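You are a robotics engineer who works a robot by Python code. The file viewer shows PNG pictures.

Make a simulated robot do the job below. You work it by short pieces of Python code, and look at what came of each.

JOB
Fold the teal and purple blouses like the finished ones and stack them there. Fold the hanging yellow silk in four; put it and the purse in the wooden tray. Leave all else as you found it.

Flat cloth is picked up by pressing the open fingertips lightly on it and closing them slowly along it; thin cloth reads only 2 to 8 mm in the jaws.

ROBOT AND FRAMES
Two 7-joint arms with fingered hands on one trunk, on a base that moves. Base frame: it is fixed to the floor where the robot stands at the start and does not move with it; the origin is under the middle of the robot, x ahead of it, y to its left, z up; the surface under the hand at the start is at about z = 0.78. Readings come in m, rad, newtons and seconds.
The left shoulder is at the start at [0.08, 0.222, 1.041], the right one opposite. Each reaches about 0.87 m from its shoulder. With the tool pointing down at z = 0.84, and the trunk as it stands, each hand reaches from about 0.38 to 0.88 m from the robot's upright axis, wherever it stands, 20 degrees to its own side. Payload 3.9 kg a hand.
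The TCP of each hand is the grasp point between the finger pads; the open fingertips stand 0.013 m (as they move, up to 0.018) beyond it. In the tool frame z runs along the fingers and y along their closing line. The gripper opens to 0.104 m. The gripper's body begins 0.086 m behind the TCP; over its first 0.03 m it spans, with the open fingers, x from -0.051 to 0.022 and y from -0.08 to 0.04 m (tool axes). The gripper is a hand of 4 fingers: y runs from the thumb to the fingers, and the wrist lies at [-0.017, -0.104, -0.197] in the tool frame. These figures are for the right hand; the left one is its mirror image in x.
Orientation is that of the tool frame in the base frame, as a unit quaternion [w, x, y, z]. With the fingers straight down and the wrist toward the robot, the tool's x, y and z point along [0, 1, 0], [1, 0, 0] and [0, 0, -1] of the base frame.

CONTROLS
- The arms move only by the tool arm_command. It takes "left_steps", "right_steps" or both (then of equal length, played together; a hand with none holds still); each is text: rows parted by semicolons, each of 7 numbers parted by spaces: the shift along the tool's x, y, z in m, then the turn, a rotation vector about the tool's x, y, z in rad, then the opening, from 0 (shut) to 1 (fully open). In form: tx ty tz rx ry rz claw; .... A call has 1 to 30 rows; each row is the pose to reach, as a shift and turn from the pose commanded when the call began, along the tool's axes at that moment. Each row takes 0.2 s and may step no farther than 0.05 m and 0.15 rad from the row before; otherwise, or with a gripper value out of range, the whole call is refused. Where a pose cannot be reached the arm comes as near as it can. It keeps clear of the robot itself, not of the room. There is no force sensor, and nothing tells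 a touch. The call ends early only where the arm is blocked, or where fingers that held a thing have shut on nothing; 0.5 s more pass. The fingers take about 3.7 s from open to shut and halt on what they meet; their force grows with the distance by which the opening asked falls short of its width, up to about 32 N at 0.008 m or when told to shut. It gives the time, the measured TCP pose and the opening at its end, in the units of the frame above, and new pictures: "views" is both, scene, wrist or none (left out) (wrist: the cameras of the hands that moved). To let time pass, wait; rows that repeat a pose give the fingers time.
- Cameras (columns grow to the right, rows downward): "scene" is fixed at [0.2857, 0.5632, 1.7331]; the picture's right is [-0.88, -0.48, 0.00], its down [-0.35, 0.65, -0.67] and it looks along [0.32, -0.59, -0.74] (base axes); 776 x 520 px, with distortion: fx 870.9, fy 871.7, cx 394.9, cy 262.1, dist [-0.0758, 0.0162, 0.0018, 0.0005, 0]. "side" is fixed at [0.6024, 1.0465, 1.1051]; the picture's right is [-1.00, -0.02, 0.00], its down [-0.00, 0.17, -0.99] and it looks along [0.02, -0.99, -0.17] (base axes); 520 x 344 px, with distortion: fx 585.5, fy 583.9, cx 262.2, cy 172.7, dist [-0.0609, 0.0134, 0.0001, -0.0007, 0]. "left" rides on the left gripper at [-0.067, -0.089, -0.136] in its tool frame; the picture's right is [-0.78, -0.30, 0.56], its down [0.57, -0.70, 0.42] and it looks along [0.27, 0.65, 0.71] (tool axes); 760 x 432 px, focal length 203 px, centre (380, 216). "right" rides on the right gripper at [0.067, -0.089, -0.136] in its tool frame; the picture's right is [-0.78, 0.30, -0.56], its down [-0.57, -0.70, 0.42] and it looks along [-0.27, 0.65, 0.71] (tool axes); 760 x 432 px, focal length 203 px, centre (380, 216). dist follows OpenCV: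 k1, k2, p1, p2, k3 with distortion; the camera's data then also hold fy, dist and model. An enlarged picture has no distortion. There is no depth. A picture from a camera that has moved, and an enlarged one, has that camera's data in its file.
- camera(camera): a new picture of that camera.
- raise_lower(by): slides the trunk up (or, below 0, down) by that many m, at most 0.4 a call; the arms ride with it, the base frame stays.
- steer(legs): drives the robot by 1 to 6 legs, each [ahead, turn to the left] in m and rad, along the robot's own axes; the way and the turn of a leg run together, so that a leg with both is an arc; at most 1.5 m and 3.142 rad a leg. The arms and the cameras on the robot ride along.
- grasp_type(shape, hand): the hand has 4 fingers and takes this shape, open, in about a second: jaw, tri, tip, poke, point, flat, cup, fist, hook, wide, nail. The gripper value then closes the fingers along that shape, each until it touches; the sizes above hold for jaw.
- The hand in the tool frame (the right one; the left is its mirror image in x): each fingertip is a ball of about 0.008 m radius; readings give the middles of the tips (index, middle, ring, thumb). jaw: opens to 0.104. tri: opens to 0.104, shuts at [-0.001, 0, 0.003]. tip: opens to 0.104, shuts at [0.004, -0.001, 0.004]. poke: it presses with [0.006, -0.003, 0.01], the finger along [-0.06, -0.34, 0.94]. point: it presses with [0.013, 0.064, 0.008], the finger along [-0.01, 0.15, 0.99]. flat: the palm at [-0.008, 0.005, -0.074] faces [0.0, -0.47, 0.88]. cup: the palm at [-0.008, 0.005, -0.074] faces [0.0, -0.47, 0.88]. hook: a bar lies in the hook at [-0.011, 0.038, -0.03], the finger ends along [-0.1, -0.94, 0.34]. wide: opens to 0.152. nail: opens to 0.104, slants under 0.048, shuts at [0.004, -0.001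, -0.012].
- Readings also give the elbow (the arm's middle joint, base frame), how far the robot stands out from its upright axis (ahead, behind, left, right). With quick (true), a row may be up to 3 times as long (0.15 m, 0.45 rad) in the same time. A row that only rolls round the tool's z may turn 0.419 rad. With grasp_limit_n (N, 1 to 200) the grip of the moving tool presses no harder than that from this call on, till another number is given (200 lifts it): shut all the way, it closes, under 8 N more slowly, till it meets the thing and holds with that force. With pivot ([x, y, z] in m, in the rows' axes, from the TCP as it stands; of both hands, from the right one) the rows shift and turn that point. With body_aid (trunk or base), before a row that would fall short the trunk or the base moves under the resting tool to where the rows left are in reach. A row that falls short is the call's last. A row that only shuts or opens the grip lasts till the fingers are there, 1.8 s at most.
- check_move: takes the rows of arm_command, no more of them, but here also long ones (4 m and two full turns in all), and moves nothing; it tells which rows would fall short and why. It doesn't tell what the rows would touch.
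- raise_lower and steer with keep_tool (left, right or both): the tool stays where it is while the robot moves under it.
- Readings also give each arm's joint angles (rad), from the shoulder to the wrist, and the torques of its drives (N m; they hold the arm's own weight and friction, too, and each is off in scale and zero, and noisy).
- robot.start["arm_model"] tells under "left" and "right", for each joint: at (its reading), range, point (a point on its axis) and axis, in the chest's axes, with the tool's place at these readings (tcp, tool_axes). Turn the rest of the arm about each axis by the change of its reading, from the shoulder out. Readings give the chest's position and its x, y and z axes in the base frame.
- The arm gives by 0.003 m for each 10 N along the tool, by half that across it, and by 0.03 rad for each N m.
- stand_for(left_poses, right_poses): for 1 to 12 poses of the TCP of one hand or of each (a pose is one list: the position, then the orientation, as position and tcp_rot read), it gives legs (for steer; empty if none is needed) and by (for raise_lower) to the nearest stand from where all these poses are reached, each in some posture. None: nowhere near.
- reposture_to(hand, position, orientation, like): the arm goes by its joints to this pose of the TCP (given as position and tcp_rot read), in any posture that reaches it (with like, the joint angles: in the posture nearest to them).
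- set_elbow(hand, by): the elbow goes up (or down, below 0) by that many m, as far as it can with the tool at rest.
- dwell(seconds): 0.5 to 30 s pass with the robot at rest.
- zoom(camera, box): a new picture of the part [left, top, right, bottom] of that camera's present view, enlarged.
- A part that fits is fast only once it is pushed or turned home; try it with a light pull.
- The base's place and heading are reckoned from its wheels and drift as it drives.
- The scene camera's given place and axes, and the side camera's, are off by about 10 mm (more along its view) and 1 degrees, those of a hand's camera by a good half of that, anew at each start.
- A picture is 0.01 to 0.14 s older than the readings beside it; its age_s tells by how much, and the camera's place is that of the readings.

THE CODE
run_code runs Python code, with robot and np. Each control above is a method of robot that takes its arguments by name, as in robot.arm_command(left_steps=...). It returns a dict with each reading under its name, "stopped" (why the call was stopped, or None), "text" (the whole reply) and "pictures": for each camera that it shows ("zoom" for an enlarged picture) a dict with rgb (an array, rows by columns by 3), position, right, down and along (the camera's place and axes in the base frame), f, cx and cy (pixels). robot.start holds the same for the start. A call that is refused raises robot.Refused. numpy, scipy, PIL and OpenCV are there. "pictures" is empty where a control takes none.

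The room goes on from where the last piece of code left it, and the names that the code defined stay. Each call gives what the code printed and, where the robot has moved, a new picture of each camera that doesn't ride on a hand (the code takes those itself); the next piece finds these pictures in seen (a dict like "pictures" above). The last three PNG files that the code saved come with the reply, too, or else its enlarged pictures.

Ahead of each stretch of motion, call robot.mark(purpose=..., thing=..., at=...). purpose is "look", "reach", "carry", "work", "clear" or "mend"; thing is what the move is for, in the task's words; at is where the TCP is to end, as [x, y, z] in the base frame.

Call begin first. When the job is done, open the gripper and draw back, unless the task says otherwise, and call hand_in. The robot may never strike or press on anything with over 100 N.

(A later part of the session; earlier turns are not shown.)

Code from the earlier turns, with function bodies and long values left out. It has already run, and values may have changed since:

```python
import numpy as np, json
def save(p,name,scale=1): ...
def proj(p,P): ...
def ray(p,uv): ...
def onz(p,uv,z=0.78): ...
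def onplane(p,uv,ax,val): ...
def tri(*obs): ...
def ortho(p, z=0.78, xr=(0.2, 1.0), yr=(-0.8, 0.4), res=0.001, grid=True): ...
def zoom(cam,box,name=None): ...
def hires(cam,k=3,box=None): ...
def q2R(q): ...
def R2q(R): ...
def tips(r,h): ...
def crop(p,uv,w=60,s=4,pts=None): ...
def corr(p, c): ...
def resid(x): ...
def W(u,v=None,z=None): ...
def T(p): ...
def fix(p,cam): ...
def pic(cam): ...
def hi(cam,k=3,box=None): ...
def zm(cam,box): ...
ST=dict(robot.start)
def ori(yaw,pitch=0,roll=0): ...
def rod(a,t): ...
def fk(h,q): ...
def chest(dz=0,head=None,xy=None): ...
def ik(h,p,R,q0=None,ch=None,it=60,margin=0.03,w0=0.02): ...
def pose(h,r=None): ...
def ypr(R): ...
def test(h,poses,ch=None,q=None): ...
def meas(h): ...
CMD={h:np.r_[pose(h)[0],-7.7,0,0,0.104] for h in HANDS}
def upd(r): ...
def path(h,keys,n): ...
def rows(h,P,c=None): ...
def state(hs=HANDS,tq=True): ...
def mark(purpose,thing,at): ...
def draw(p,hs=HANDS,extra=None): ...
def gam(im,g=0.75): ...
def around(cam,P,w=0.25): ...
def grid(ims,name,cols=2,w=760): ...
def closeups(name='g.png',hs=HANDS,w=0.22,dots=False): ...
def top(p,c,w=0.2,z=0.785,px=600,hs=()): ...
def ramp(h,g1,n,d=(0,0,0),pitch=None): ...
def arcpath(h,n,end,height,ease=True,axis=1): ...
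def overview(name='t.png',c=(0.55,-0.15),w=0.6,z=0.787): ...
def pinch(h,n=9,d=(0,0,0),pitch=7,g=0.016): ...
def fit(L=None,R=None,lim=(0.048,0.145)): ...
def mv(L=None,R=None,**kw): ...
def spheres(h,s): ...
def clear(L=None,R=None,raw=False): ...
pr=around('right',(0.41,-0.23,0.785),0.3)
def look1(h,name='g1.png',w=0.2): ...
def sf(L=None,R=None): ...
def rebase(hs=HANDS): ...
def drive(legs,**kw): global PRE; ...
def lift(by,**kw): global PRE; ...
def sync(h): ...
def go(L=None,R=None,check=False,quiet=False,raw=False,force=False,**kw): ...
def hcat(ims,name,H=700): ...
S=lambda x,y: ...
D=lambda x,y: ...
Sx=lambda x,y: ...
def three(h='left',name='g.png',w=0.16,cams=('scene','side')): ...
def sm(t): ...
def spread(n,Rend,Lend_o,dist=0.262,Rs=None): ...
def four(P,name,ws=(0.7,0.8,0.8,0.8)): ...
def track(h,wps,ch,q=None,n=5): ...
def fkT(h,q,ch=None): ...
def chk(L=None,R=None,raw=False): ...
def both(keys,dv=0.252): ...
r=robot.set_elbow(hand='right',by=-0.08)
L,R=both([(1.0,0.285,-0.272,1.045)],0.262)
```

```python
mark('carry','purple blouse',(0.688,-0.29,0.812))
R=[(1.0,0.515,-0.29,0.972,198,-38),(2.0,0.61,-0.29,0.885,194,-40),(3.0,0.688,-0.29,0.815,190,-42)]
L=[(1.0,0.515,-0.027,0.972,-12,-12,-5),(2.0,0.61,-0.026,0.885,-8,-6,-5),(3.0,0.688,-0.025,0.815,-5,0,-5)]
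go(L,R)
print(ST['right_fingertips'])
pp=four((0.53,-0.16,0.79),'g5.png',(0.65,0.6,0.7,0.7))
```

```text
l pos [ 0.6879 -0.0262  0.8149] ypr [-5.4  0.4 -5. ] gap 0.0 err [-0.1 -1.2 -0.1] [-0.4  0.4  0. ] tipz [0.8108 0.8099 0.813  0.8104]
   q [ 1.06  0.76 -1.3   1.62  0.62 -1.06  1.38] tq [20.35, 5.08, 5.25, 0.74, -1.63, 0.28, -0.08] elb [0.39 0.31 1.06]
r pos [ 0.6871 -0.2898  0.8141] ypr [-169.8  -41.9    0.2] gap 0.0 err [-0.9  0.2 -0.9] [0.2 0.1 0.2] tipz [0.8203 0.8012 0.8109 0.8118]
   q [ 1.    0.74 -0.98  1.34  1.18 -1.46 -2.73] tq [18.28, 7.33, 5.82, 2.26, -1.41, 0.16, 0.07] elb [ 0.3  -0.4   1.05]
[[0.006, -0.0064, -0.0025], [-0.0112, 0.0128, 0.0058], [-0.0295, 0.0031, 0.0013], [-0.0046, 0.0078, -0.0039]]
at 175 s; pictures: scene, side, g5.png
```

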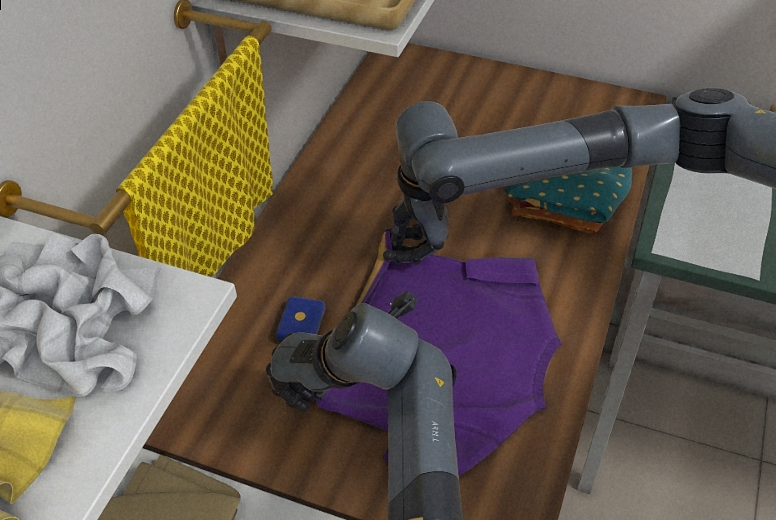

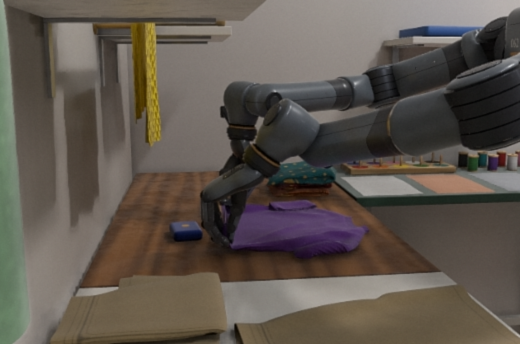

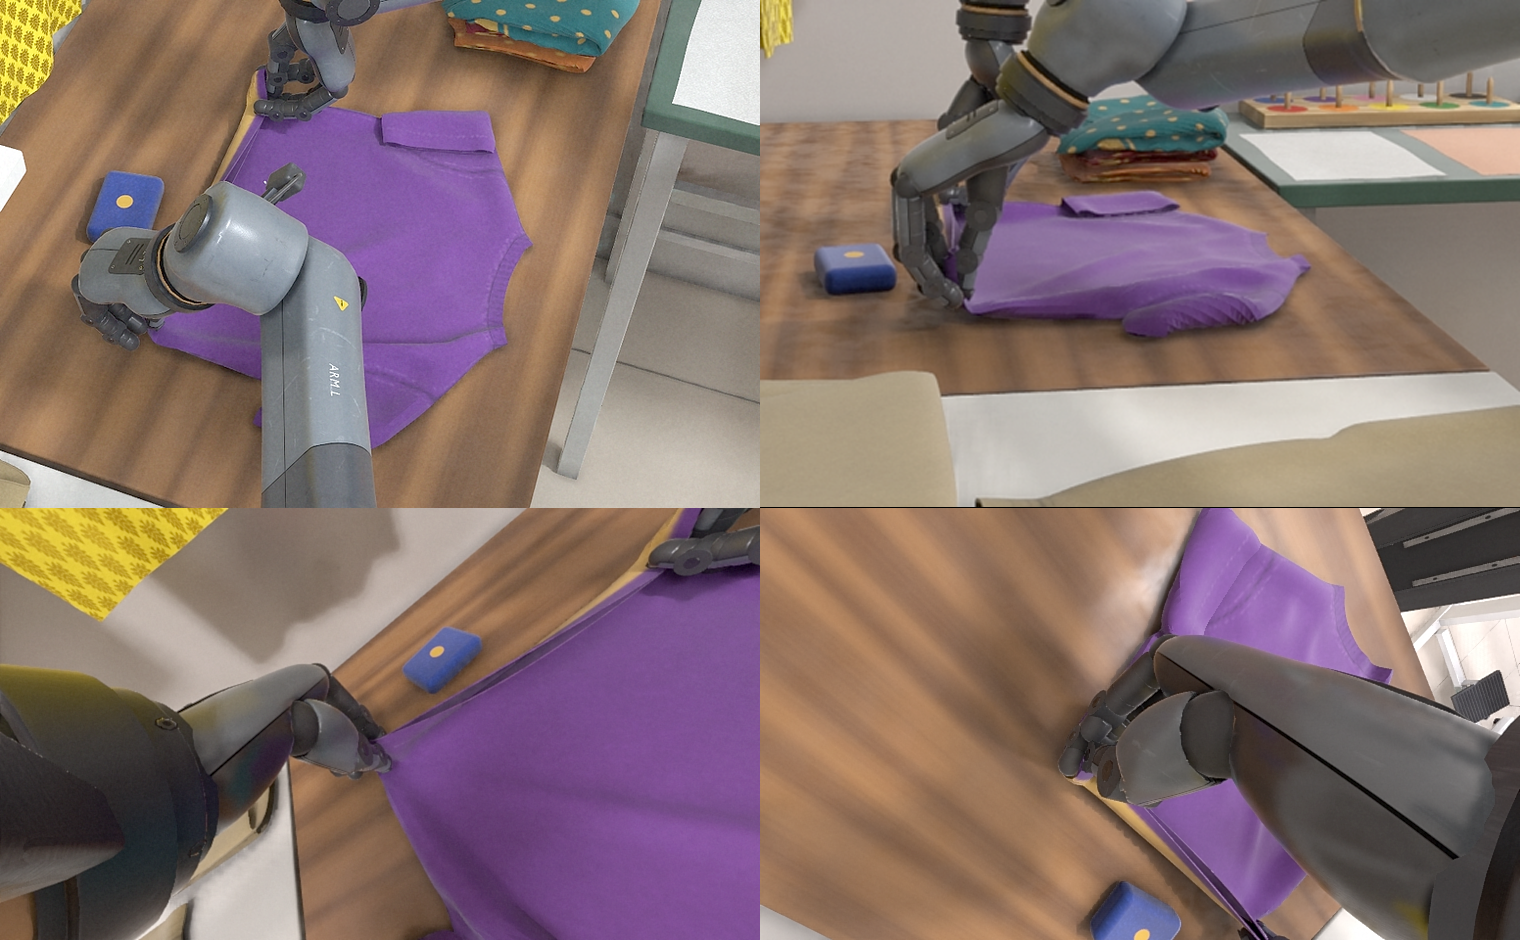

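```python
s=around('scene',(0.55,-0.16,0.787),0.7)
a=top(s,(0.55,-0.16),0.5,0.787,px=760)
PR=pose('right')[0]
b=gam(around('scene',PR,0.16)['rgb']); c=gam(around('left',PR+[0,0.02,-0.01],0.18)['rgb']); d=gam(around('right',PR,0.2)['rgb'])
grid([a,b,c,d],'g6.png')
```

```text
at 175 s; pictures: g6.png
```

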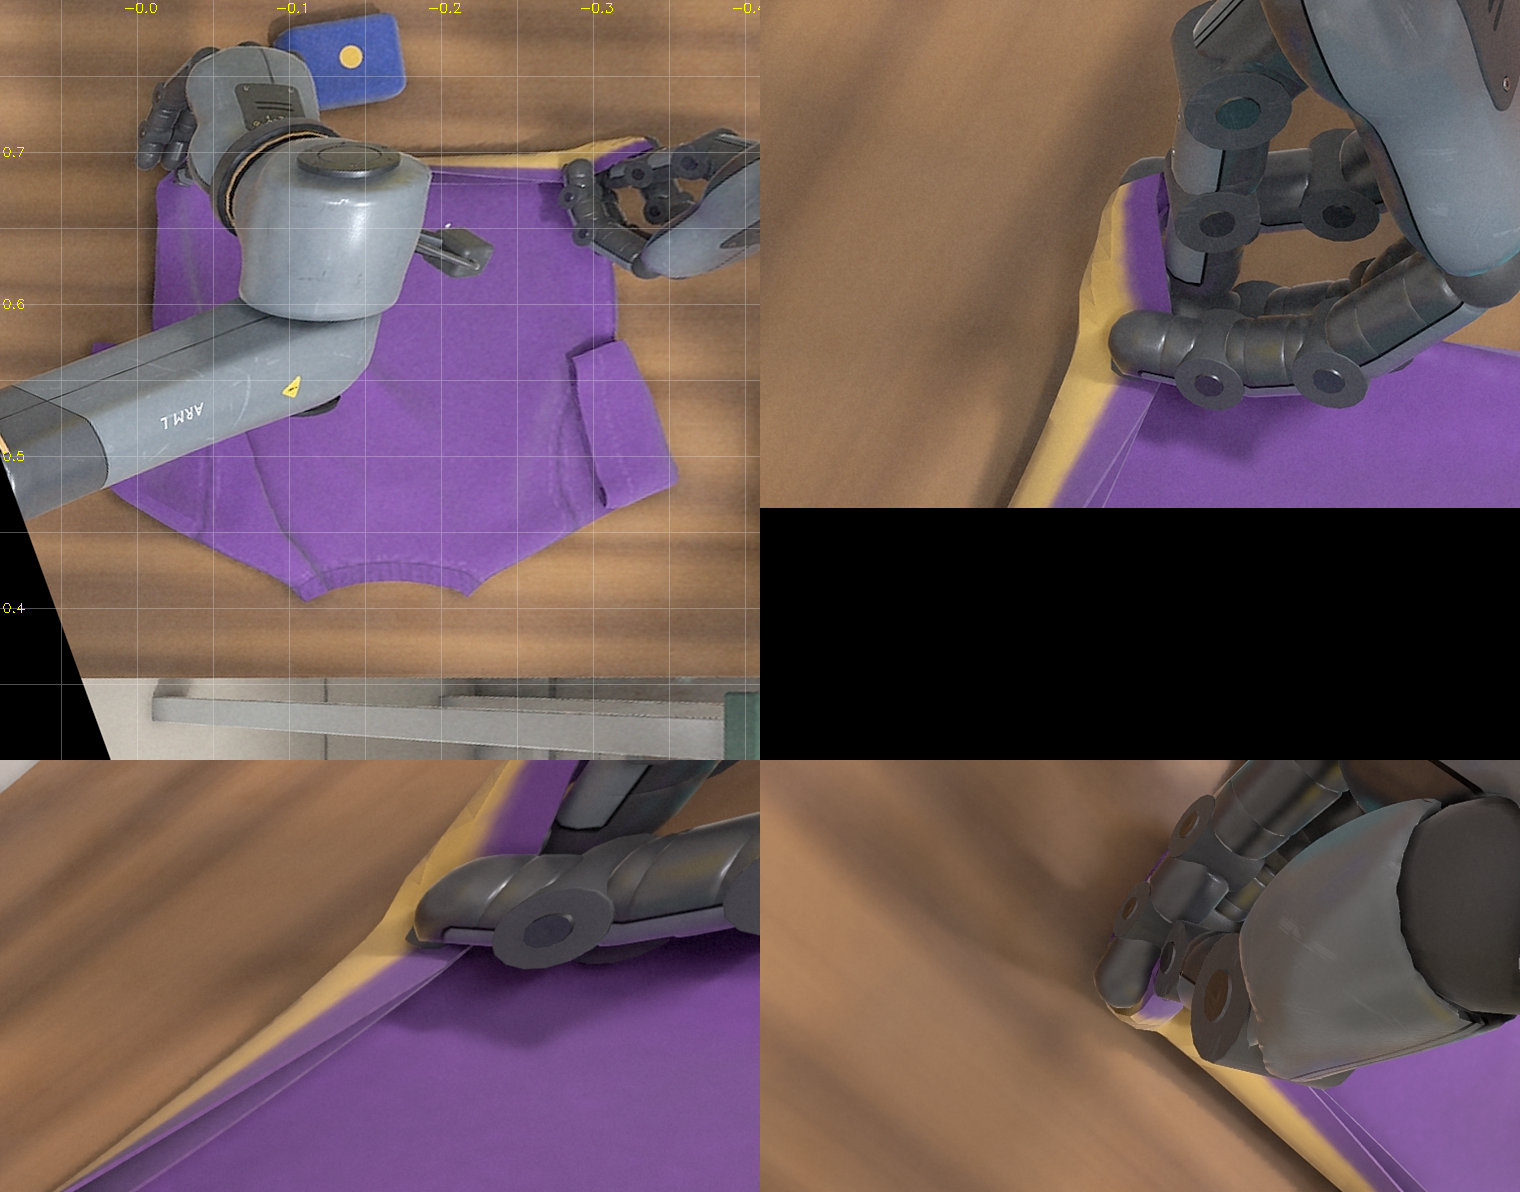

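```python
mark('work','purple blouse',(0.694,-0.2,0.807))
n=9
Rr=arcpath('right',n,[0.695,-0.200,0.808,203,-42,0,0],0.025)
c=CMD['left'].copy(); e=np.array([0.695,-0.025,0.802,-5,3,-3,0]); Ll=[c+(e-c)*min(1,(i+1)/4) for i in range(n)]
go(Ll,Rr,raw=True)
print(ST['right_fingertips'])
def tv(c=(0.55,-0.16),w=0.5,z=0.787):
    s=around('scene',(c[0],c[1],z),w*1.4); return top(s,c,w,z,px=760),s
PR=pose('right')[0]
grid([tv()[0],gam(around('scene',PR,0.25)['rgb']),gam(around('left',PR+[0,0.0,-0.01],0.25)['rgb']),gam(around('right',PR,0.3)['rgb'])],'g7.png')
```

```text
l pos [ 0.6951 -0.0267  0.8029] ypr [-5.6  3.4 -3.4] gap 0.0 err [ 0.1 -1.7  0.9] [-0.6  0.4 -0.4] tipz [0.7989 0.7985 0.8019 0.7981]
   q [ 1.04  0.73 -1.32  1.59  0.52 -1.04  1.41] tq [20.22, 4.14, 4.93, 0.82, -1.56, 0.32, -0.13] elb [0.39 0.3  1.05]
r pos [ 0.6941 -0.1999  0.8067] ypr [-1.575e+02 -4.170e+01  1.000e-01] gap 0.0 err [-0.9  0.1 -1.3] [-0.5  0.3  0.1] tipz [0.8128 0.7938 0.8036 0.8044]
   q [ 1.06  0.59 -1.04  1.29  1.17 -1.46 -2.83] tq [18.81, 5.39, 5.6, 2.45, -1.03, 0.13, -0.01] elb [ 0.32 -0.36  1.04]
[[0.006, -0.0064, -0.0025], [-0.0112, 0.0128, 0.0058], [-0.0295, 0.0031, 0.0013], [-0.0046, 0.0078, -0.0039]]
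at 178 s; pictures: scene, side, g7.png
```

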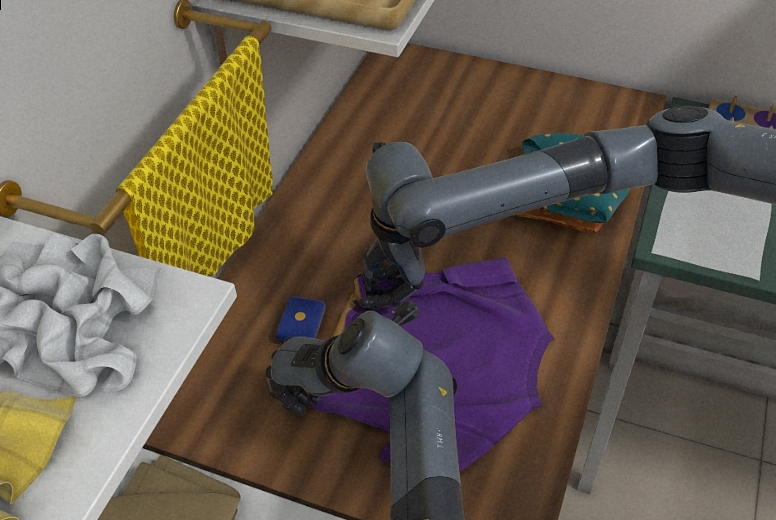

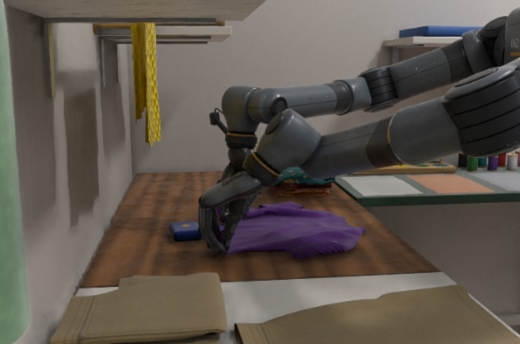

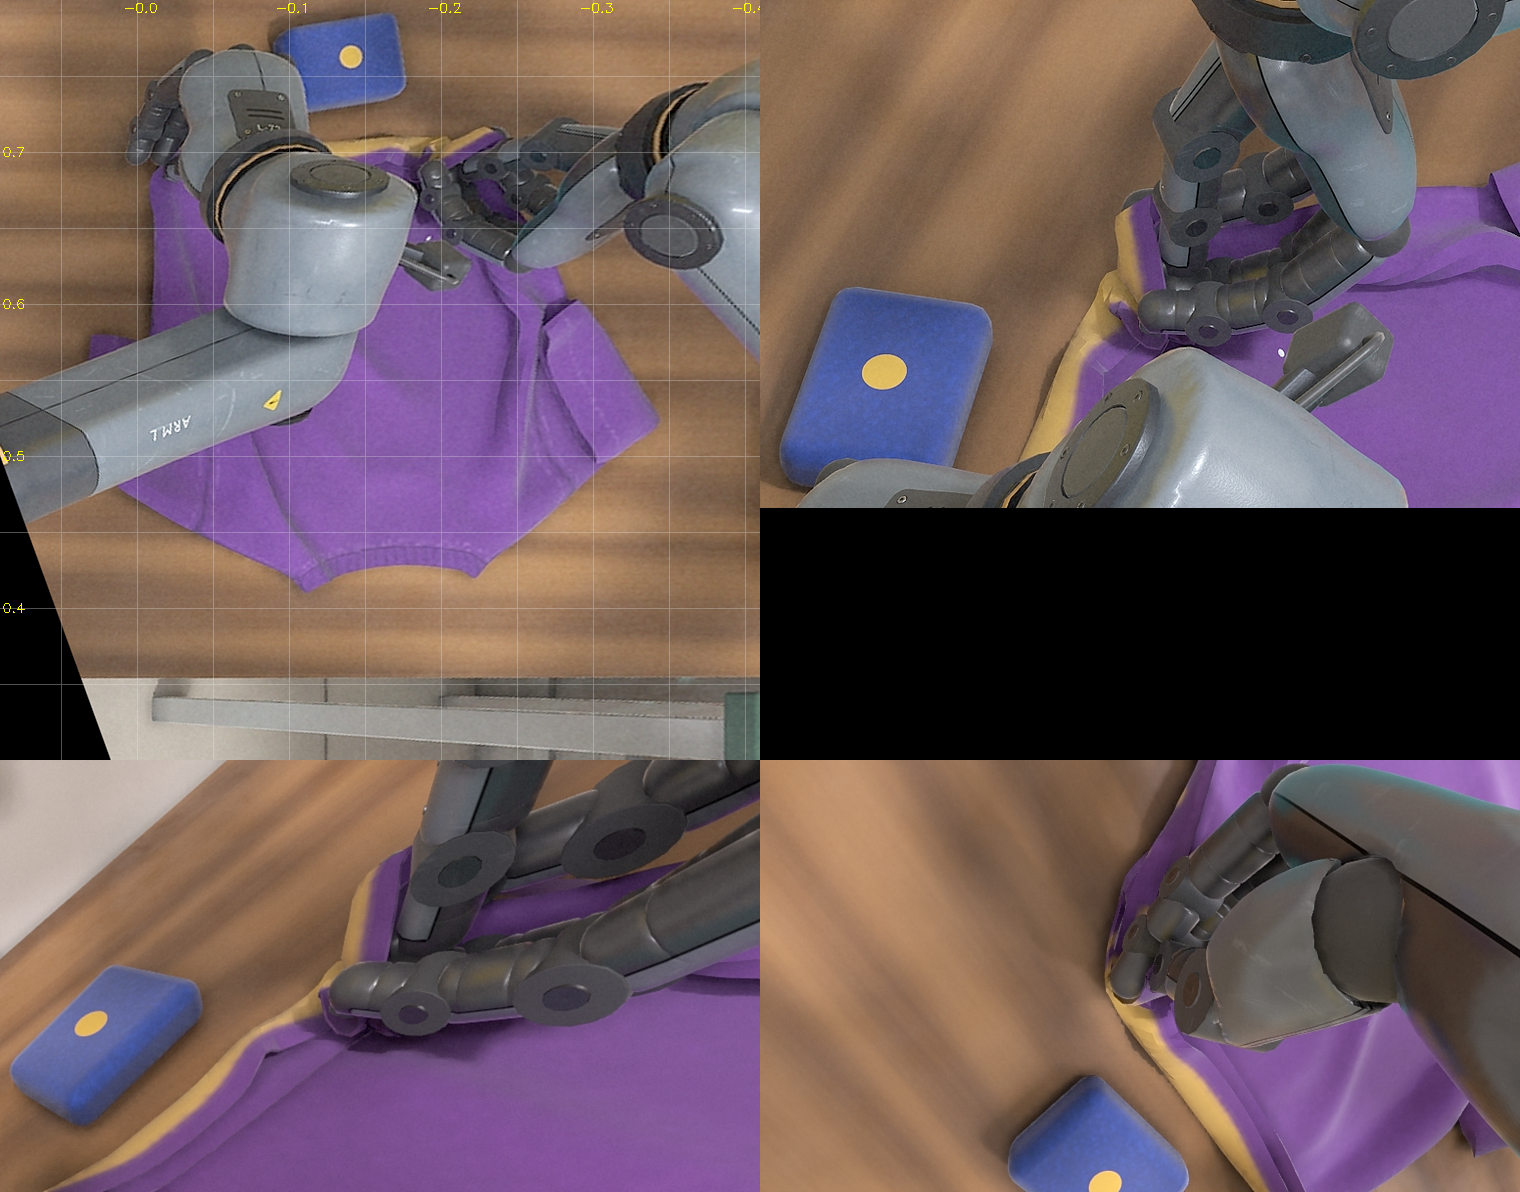

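```python
mark('mend','purple blouse',(0.69,-0.297,0.808))
go(R=arcpath('right',7,[0.690,-0.297,0.808,185,-42,0,0],0.01),raw=True)
print(ST['right_fingertips'],ST['left_fingertips'])
PR=pose('right')[0]
grid([tv()[0],gam(around('scene',PR,0.25)['rgb']),gam(around('left',PR+[0,0.1,-0.01],0.4)['rgb']),gam(around('right',PR+[0,0.1,-0.01],0.4)['rgb'])],'g8.png')
```

```text
r pos [ 0.689  -0.2977  0.8067] ypr [-1.75e+02 -4.16e+01 -1.00e-01] gap 0.0 err [-1.  -0.7 -1.3] [ 0.   0.4 -0.1] tipz [0.8138 0.7939 0.8037 0.8044]
   q [ 1.    0.71 -0.97  1.3   1.17 -1.46 -2.66] tq [19.4, 5.86, 5.53, 2.43, -1.22, 0.12, -0.02] elb [ 0.3  -0.39  1.05]
[[0.0064, -0.0071, -0.0032], [-0.0112, 0.0128, 0.0058], [-0.0295, 0.0031, 0.0013], [-0.0046, 0.0078, -0.0039]] [[-0.007, 0.0059, 0.0048], [0.0113, 0.0037, 0.004], [0.0292, 0.0005, -0.0007], [0.0018, -0.0061, 0.0043]]
at 180 s; pictures: scene, side, g8.png
```

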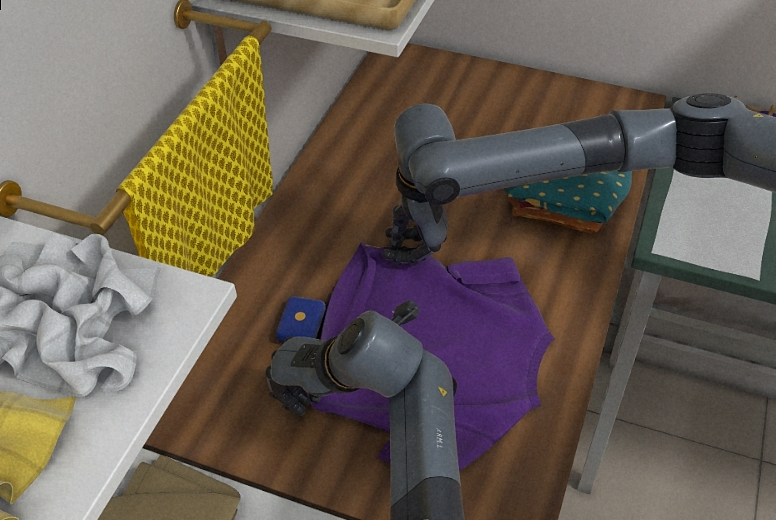

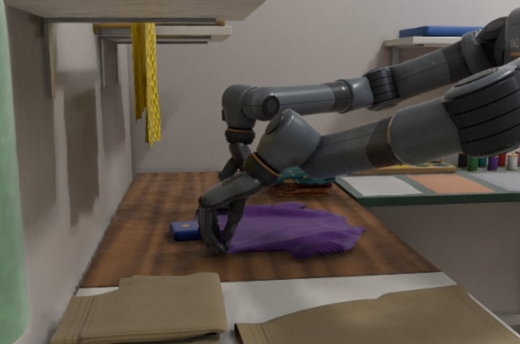

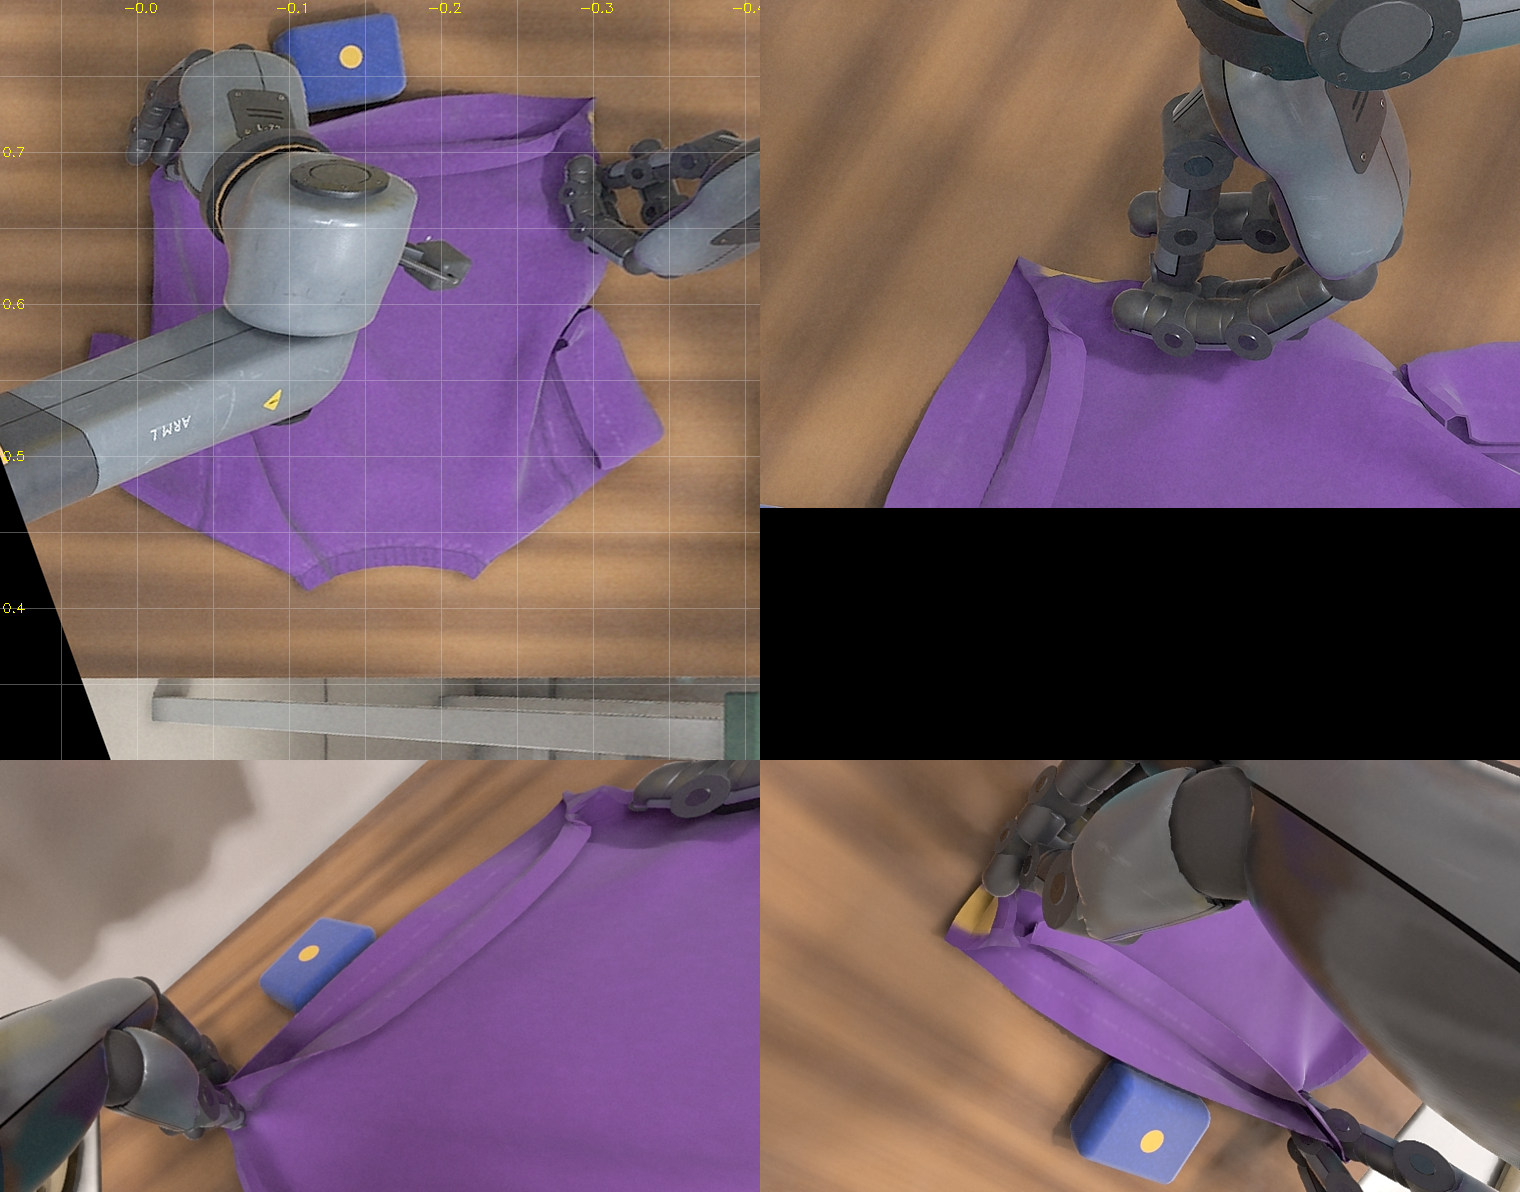

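```python
mark('reach','purple blouse',(0.712,-0.287,0.79))
mv(R=[(0.5,0.688,-0.305,0.835,178,-38,0,0.012),(2.0,0.705,-0.298,0.845,108,-5,0,0.046),(2.6,0.712,-0.29,0.825,90,3,0,0.046)])
PR=np.array([0.712,-0.29,0.79])
pr=around('right',PR,0.25); a,s=tv((0.65,-0.25),0.3)
grid([a,top(pr,(0.69,-0.28),0.2,0.787,760,['right']),gam(pr['rgb']),gam(around('left',PR,0.25)['rgb'])],'g9.png')
```

```text
Traceback (most recent call last):
  File "code104", line 2, in <module>
    mv(R=[(0.5,0.688,-0.305,0.835,178,-38,0,0.012),(2.0,0.705,-0.298,0.845,108,-5,0,0.046),(2.6,0.712,-0.29,0.825,90,3,0,0.046)])
    ~~^^^^^^^^^^^^^^^^^^^^^^^^^^^^^^^^^^^^^^^^^^^^^^^^^^^^^^^^^^^^^^^^^^^^^^^^^^^^^^^^^^^^^^^^^^^^^^^^^^^^^^^^^^^^^^^^^^^^^^^^^^^
  File "code38", line 8, in mv
    def mv(L=None,R=None,**kw): return go(*fit(L,R),**kw)
                                       ~~^^^^^^^^^^^^^^^^
  File "code69", line 16, in go
    assert t.startswith('every row is in reach'),t
           ~~~~~~~~~~~~^^^^^^^^^^^^^^^^^^^^^^^^^
AssertionError: right hand would fall short: row 10, 11, 12, 13, 14, 15, 16, 17, 18, 19, 20 (row 10: the arm is stretched; short by 0.004 m and 0.087 rad; no clear posture reaches the last pose from here; it does with the base 0.1 m ahead and 0.0 to the left; it does with the tool turned by [0.07, -0.524, -0.035] rad about the base axes; with body_aid the robot looks for a place from which the rows are in reach)
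right fingertips at the last pose, as now bent (base frame): [[0.738, -0.2, 0.827], [0.753, -0.178, 0.819], [0.773, -0.185, 0.823], [0.747, -0.184, 0.829]]
at 180 s; pictures: scene, side
```

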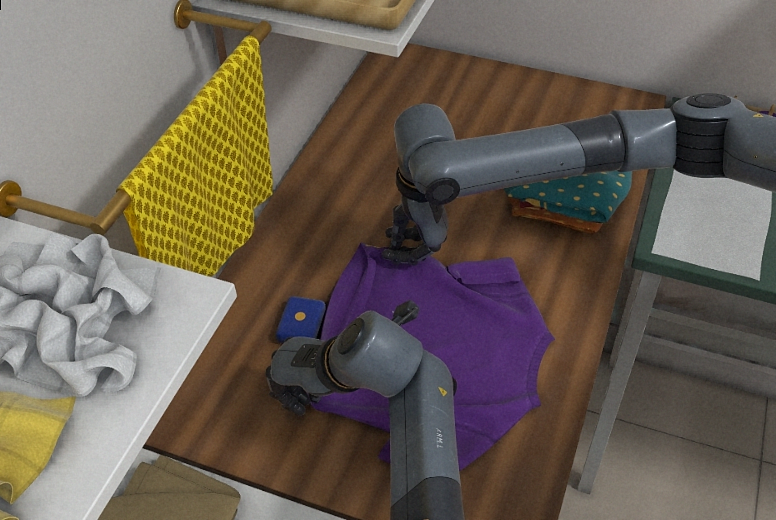

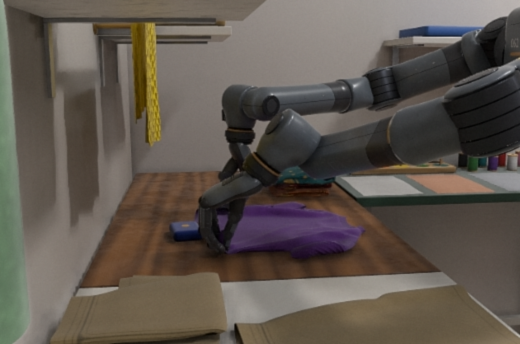

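```python
def reach(h,p,o,x,dz=0):
    ch=chest(dz,xy=T([x,0,0])[:2]); q0=[0.9,0.7,-0.9,1.5,0.8,-1.3,0.0]
    q,e,pts=ik(h,p,ori(*o),q0,ch,it=150); return round(e,3),q.round(2),pts[3].round(2)
for x,dz in [(0.023,0),(0.023,-0.1),(0.08,0),(0.08,-0.07)]:
    print(x,dz)
    for o in [(90,3,0),(75,3,0),(60,3,0),(75,3,-10)]: print('  R',o,reach('right',(0.712,-0.287,0.79),o,x,dz))
    for o in [(80,-40,-10)]: print('  Re',o,reach('right',(0.712,-0.18,0.81),o,x,dz))
    for o in [(-90,3,0),(-75,3,0)]: print('  L',o,reach('left',(0.70,-0.03,0.794),o,x,dz))
    for o in [(-80,-40,10)]: print('  Le',o,reach('left',(0.70,-0.15,0.81),o,x,dz))
    print('  Rs',reach('right',(0.53,-0.32,0.79),(80,3,0),x,dz),reach('right',(0.53,-0.16,0.81),(80,-40,0),x,dz))
```

```text
0.023 0
  R (90, 3, 0) (np.float64(0.045), array([ 1.23,  0.39, -0.63,  0.33,  1.59, -1.5 , -1.69]), array([ 0.34, -0.33,  1.06]))
  R (75, 3, 0) (np.float64(0.02), array([ 1.26,  0.37, -0.61,  0.24,  1.6 , -1.36, -1.54]), array([ 0.34, -0.33,  1.06]))
  R (60, 3, 0) (np.float64(0.0), array([ 1.04,  0.55, -0.68,  0.73,  1.59, -1.16, -1.09]), array([ 0.32, -0.35,  1.04]))
  R (75, 3, -10) (np.float64(0.0), array([ 1.03,  0.57, -0.7 ,  0.78,  1.64, -1.18, -1.39]), array([ 0.32, -0.36,  1.04]))
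  Re (80, -40, -10) (np.float64(0.0), array([ 1.31,  0.18, -1.14,  0.62,  1.12, -1.33, -0.83]), array([ 0.36, -0.23,  1.07]))
  L (-90, 3, 0) (np.float64(0.0), array([ 1.01,  0.47, -0.76,  0.99,  1.56, -1.19, -1.01]), array([0.4 , 0.24, 1.03]))
  L (-75, 3, 0) (np.float64(0.0), array([ 0.9 ,  0.54, -0.77,  1.23,  1.37, -1.03, -0.63]), array([0.38, 0.27, 1.01]))
  Le (-80, -40, 10) (np.float64(0.046), array([ 1.51, -0.17, -1.58,  0.29,  1.58, -1.26, -0.48]), array([0.39, 0.06, 1.11]))
  Rs (np.float64(0.0), array([ 0.55,  1.05, -0.58,  1.62,  1.79, -1.26, -1.15]), array([ 0.18, -0.48,  1.02])) (np.float64(0.0), array([ 0.96,  0.6 , -1.06,  1.7 ,  1.11, -1.67, -0.36]), array([ 0.31, -0.37,  1.02]))
0.023 -0.1
  R (90, 3, 0) (np.float64(0.029), array([ 1.36,  0.44, -0.59,  0.33,  1.59, -1.63, -1.59]), array([ 0.35, -0.34,  1.  ]))
  R (75, 3, 0) (np.float64(0.0), array([ 1.3 ,  0.5 , -0.65,  0.47,  1.65, -1.47, -1.34]), array([ 0.36, -0.32,  1.01]))
  R (60, 3, 0) (np.float64(0.0), array([ 1.07,  0.67, -0.63,  0.98,  1.57, -1.28, -0.89]), array([ 0.32, -0.38,  0.97]))
  R (75, 3, -10) (np.float64(0.0), array([ 1.07,  0.7 , -0.65,  1.01,  1.63, -1.29, -1.2 ]), array([ 0.31, -0.39,  0.97]))
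  Re (80, -40, -10) (np.float64(0.0), array([ 1.4 ,  0.31, -1.06,  0.83,  1.15, -1.52, -0.77]), array([ 0.37, -0.26,  1.01]))
  L (-90, 3, 0) (np.float64(0.0), array([ 1.08,  0.56, -0.69,  1.16,  1.56, -1.32, -0.85]), array([0.41, 0.26, 0.95]))
  L (-75, 3, 0) (np.float64(0.0), array([ 0.98,  0.61, -0.68,  1.37,  1.38, -1.19, -0.5 ]), array([0.4 , 0.28, 0.94]))
  Le (-80, -40, 10) (np.float64(0.035), array([ 1.66, -0.04, -1.48,  0.44,  1.57, -1.42, -0.45]), array([0.35, 0.  , 1.04]))
  Rs (np.float64(0.0), array([ 0.6 ,  1.13, -0.44,  1.73,  1.86, -1.39, -1.  ]), array([ 0.18, -0.49,  0.95])) (np.float64(0.0), array([ 1.08,  0.65, -0.93,  1.78,  1.26, -1.85, -0.31]), array([ 0.32, -0.37,  0.96]))
0.08 0
  R (90, 3, 0) (np.float64(0.0), array([ 1.08,  0.55, -0.72,  0.69,  1.72, -1.48, -1.54]), array([ 0.39, -0.36,  1.05]))
  R (75, 3, 0) (np.float64(0.0), array([ 0.91,  0.68, -0.68,  1.03,  1.67, -1.29, -1.19]), array([ 0.35, -0.4 ,  1.03]))
  R (60, 3, 0) (np.float64(0.0), array([ 0.8 ,  0.76, -0.67,  1.26,  1.55, -1.11, -0.85]), array([ 0.32, -0.42,  1.01]))
  R (75, 3, -10) (np.float64(0.0), array([ 0.8 ,  0.79, -0.7 ,  1.29,  1.62, -1.1 , -1.17]), array([ 0.32, -0.43,  1.02]))
  Re (80, -40, -10) (np.float64(0.0), array([ 1.15,  0.42, -1.12,  1.2 ,  1.03, -1.46, -0.57]), array([ 0.4 , -0.32,  1.05]))
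  L (-90, 3, 0) (np.float64(0.0), array([ 0.83,  0.63, -0.77,  1.41,  1.49, -1.15, -0.82]), array([0.43, 0.29, 1.  ]))
  L (-75, 3, 0) (np.float64(0.0), array([ 0.75,  0.67, -0.77,  1.56,  1.28, -1.03, -0.46]), array([0.41, 0.31, 0.99]))
  Le (-80, -40, 10) (np.float64(0.0), array([ 1.39, -0.12, -1.16,  0.51,  1.07, -1.4 , -0.37]), array([0.43, 0.04, 1.08]))
  Rs (np.float64(0.0), array([ 0.37,  1.18, -0.51,  1.86,  1.81, -1.17, -1.1 ]), array([ 0.19, -0.51,  1.04])) (np.float64(0.0), array([ 0.87,  0.67, -1.05,  1.93,  1.08, -1.72, -0.23]), array([ 0.34, -0.4 ,  1.01]))
0.08 -0.07
  R (90, 3, 0) (np.float64(0.0), array([ 1.08,  0.65, -0.67,  0.9 ,  1.74, -1.55, -1.38]), array([ 0.38, -0.38,  1.  ]))
  R (75, 3, 0) (np.float64(0.0), array([ 0.95,  0.75, -0.63,  1.17,  1.68, -1.37, -1.06]), array([ 0.35, -0.42,  0.98]))
  R (60, 3, 0) (np.float64(0.0), array([ 0.83,  0.82, -0.6 ,  1.37,  1.55, -1.21, -0.74]), array([ 0.32, -0.44,  0.96]))
  R (75, 3, -10) (np.float64(0.0), array([ 0.84,  0.85, -0.63,  1.39,  1.62, -1.2 , -1.06]), array([ 0.32, -0.44,  0.97]))
  Re (80, -40, -10) (np.float64(0.0), array([ 1.22,  0.48, -1.05,  1.29,  1.09, -1.58, -0.55]), array([ 0.41, -0.33,  1.01]))
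  L (-90, 3, 0) (np.float64(0.0), array([ 0.89,  0.68, -0.7 ,  1.5 ,  1.51, -1.25, -0.71]), array([0.44, 0.3 , 0.95]))
  L (-75, 3, 0) (np.float64(0.0), array([ 0.8 ,  0.71, -0.69,  1.65,  1.3 , -1.15, -0.38]), array([0.42, 0.31, 0.94]))
  Le (-80, -40, 10) (np.float64(0.0), array([ 1.43,  0.01, -1.09,  0.74,  1.08, -1.56, -0.3 ]), array([0.45, 0.06, 1.03]))
  Rs (np.float64(0.0), array([ 0.38,  1.25, -0.38,  1.94,  1.88, -1.26, -1.  ]), array([ 0.18, -0.52,  0.99])) (np.float64(0.0), array([ 0.95,  0.69, -0.95,  2.  ,  1.21, -1.85, -0.19]), array([ 0.35, -0.4 ,  0.96]))
at 180 s; pictures: none, as the robot has not moved
```

```python
mark('reach','purple blouse',(0.712,-0.287,0.79))
drive([[0.055,0]],keep_tool='both')
mv(R=[(0.5,0.688,-0.305,0.835,178,-38,0,0.012),(2.0,0.703,-0.298,0.845,100,-5,0,0.046),(2.6,0.710,-0.29,0.825,82,3,0,0.046)])
PR=np.array([0.712,-0.29,0.79])
pr=around('right',PR,0.25); a,s=tv((0.65,-0.25),0.3)
grid([a,top(pr,(0.69,-0.28),0.2,0.787,760,['right']),gam(pr['rgb']),gam(around('left',PR,0.25)['rgb'])],'g9.png')
```

```text
None [0.0776, 0.0028, -0.002] [0.0766, 0.0004, 1.1389]
l pos [ 0.6953 -0.0276  0.8032] ypr [-5.7  3.5 -3.5] gap 0.0 err [ 0.3 -2.6  1.2] [-0.7  0.5 -0.5] tipz [0.7992 0.7988 0.8022 0.7984]
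   q [ 0.97  0.82 -1.33  1.81  0.44 -1.13  1.51] tq [19.39, 4.5, 5.02, 1.25, -1.47, 0.25, -0.15] elb [0.43 0.32 1.04]
r pos [ 0.689  -0.298   0.8074] ypr [-1.755e+02 -4.180e+01 -1.000e-01] gap 0.0 err [-1.  -1.  -0.6] [-0.5  0.2 -0.1] tipz [0.8145 0.7946 0.8044 0.8051]
   q [ 0.87  0.85 -0.94  1.62  1.14 -1.48 -2.52] tq [17.34, 5.88, 6.15, 2.11, -1.16, 0.12, -0.05] elb [ 0.32 -0.44  1.04]
r pos [ 0.7084 -0.2913  0.8243] ypr [81.6  2.9  0.4] gap 0.0446 err [-1.6 -1.3 -0.7] [-0.4 -0.1  0.4] tipz [0.8218 0.822  0.8246 0.8193]
   q [ 0.95  0.62 -0.55  0.97  1.59 -1.48 -1.27] tq [19.44, 8.19, 4.42, 3.93, 0.17, 0.33, 0.04] elb [ 0.36 -0.39  1.03]
at 186 s; pictures: scene, side, g9.png
```

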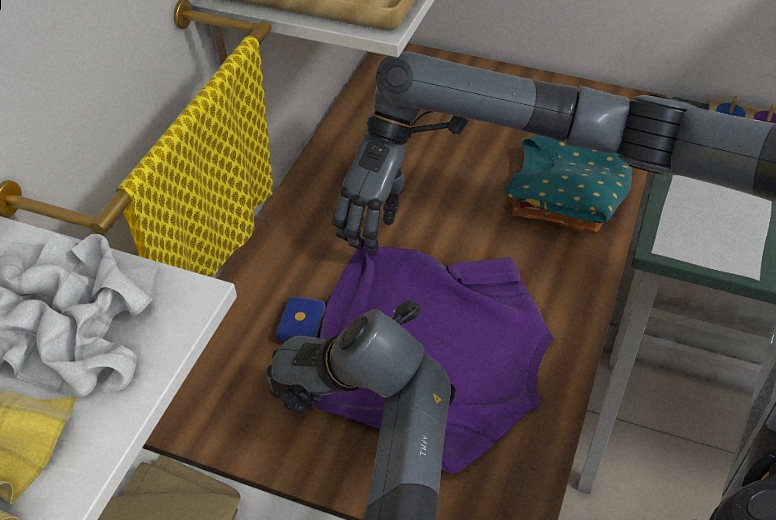

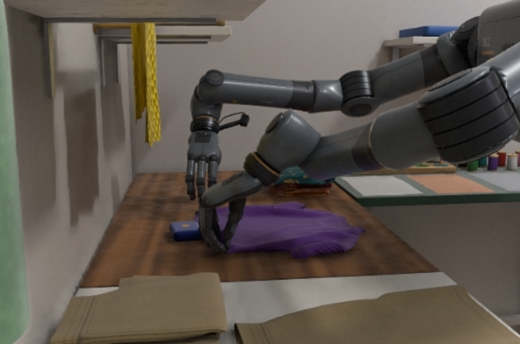

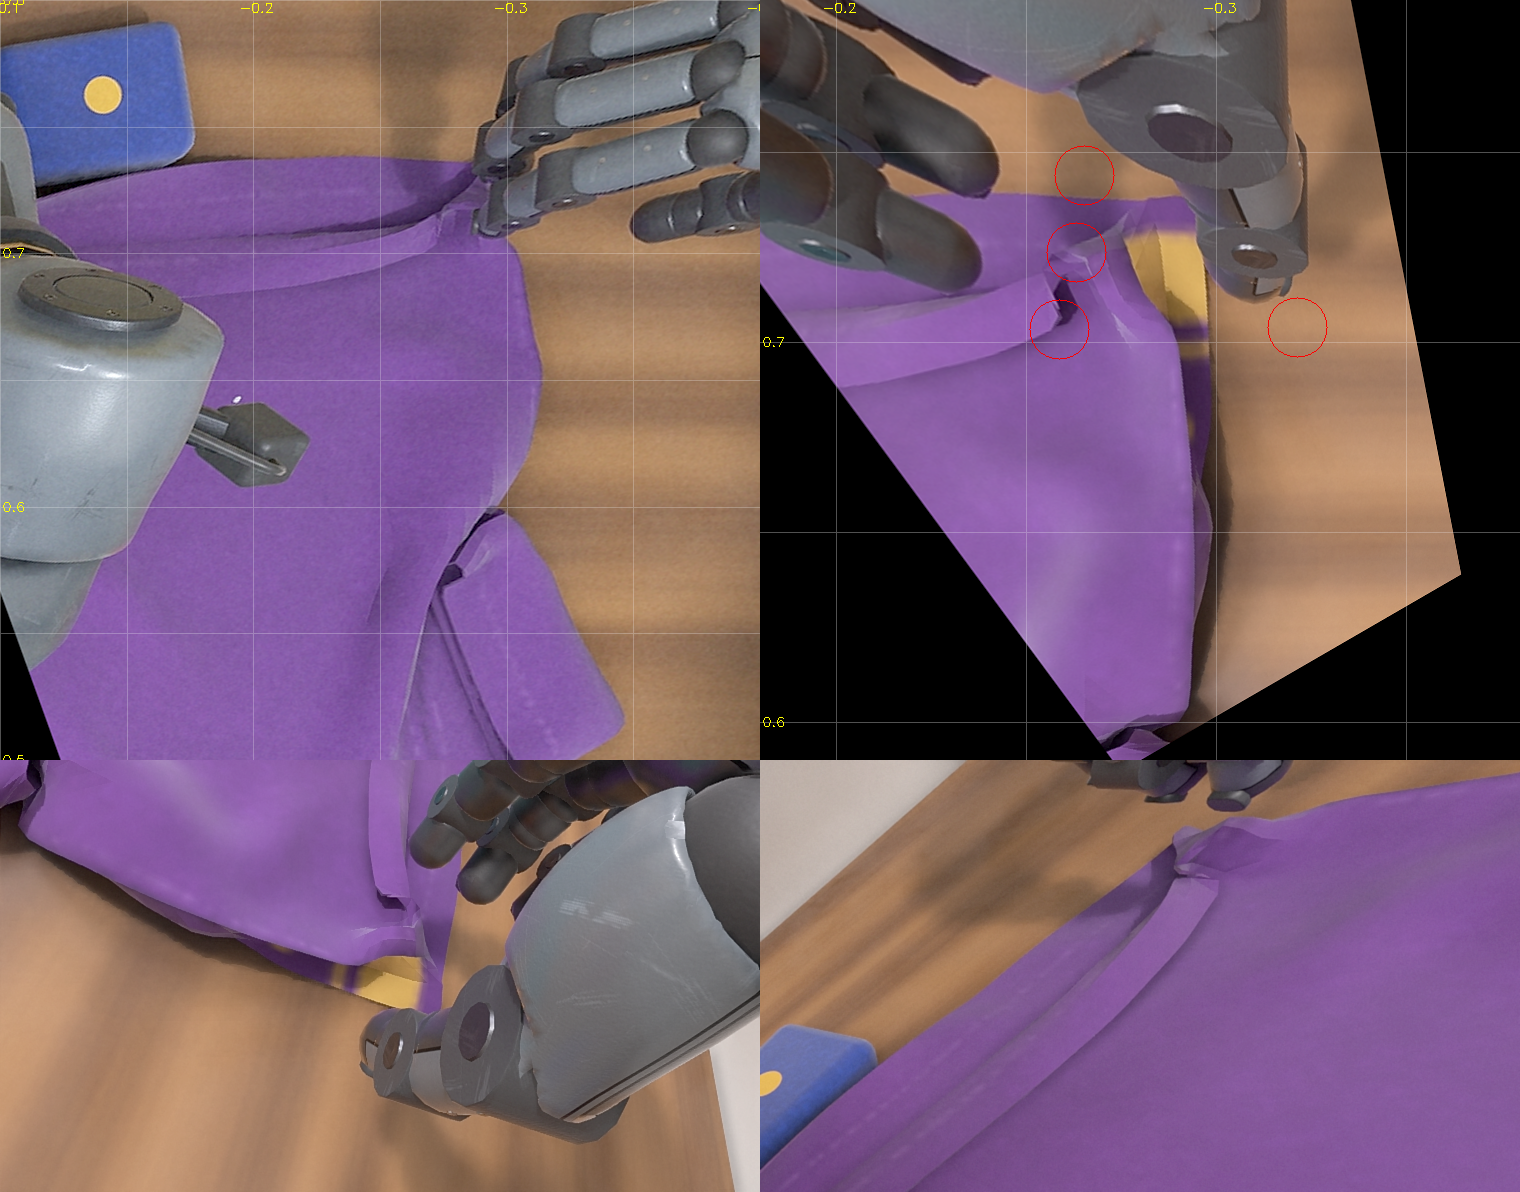

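```python
go(R=[(0.8,0.714,-0.283,0.7905,84,4,0,0.042)])
go(R=pinch('right',6,(0,0.0,0.0),8),raw=True)
print(ST['right_fingertips'])
look1('right','g1.png',0.2)
```

```text
r pos [ 0.7128 -0.2846  0.7931] ypr [83.4  4.1  0.1] gap 0.0426 err [-1.2 -1.6  2.6] [-0.6  0.1  0.1] tipz [0.7916 0.7918 0.7941 0.7877]
   q [ 0.99  0.54 -0.56  0.8   1.59 -1.46 -1.4 ] tq [17.38, 5.04, 2.34, 3.13, 0.05, 0.38, -0.04] elb [ 0.37 -0.36  1.03]
r pos [ 0.713  -0.284   0.7915] ypr [83.5  8.   0.1] gap 0.0021 err [-1. -1.  1.] [-0.5  0.   0.1] tipz [0.7887 0.7894 0.7913 0.791 ]
   q [ 1.    0.52 -0.52  0.73  1.63 -1.47 -1.47] tq [18.34, 7.54, 2.5, 3.4, -0.19, 0.2, -0.03] elb [ 0.37 -0.36  1.03]
[[0.0077, 0.0087, 0.0041], [-0.0116, 0.0086, 0.0033], [-0.0295, 0.0043, 0.0007], [-0.0009, -0.0027, 0.0001]]
at 190 s; pictures: scene, side, g1.png
```

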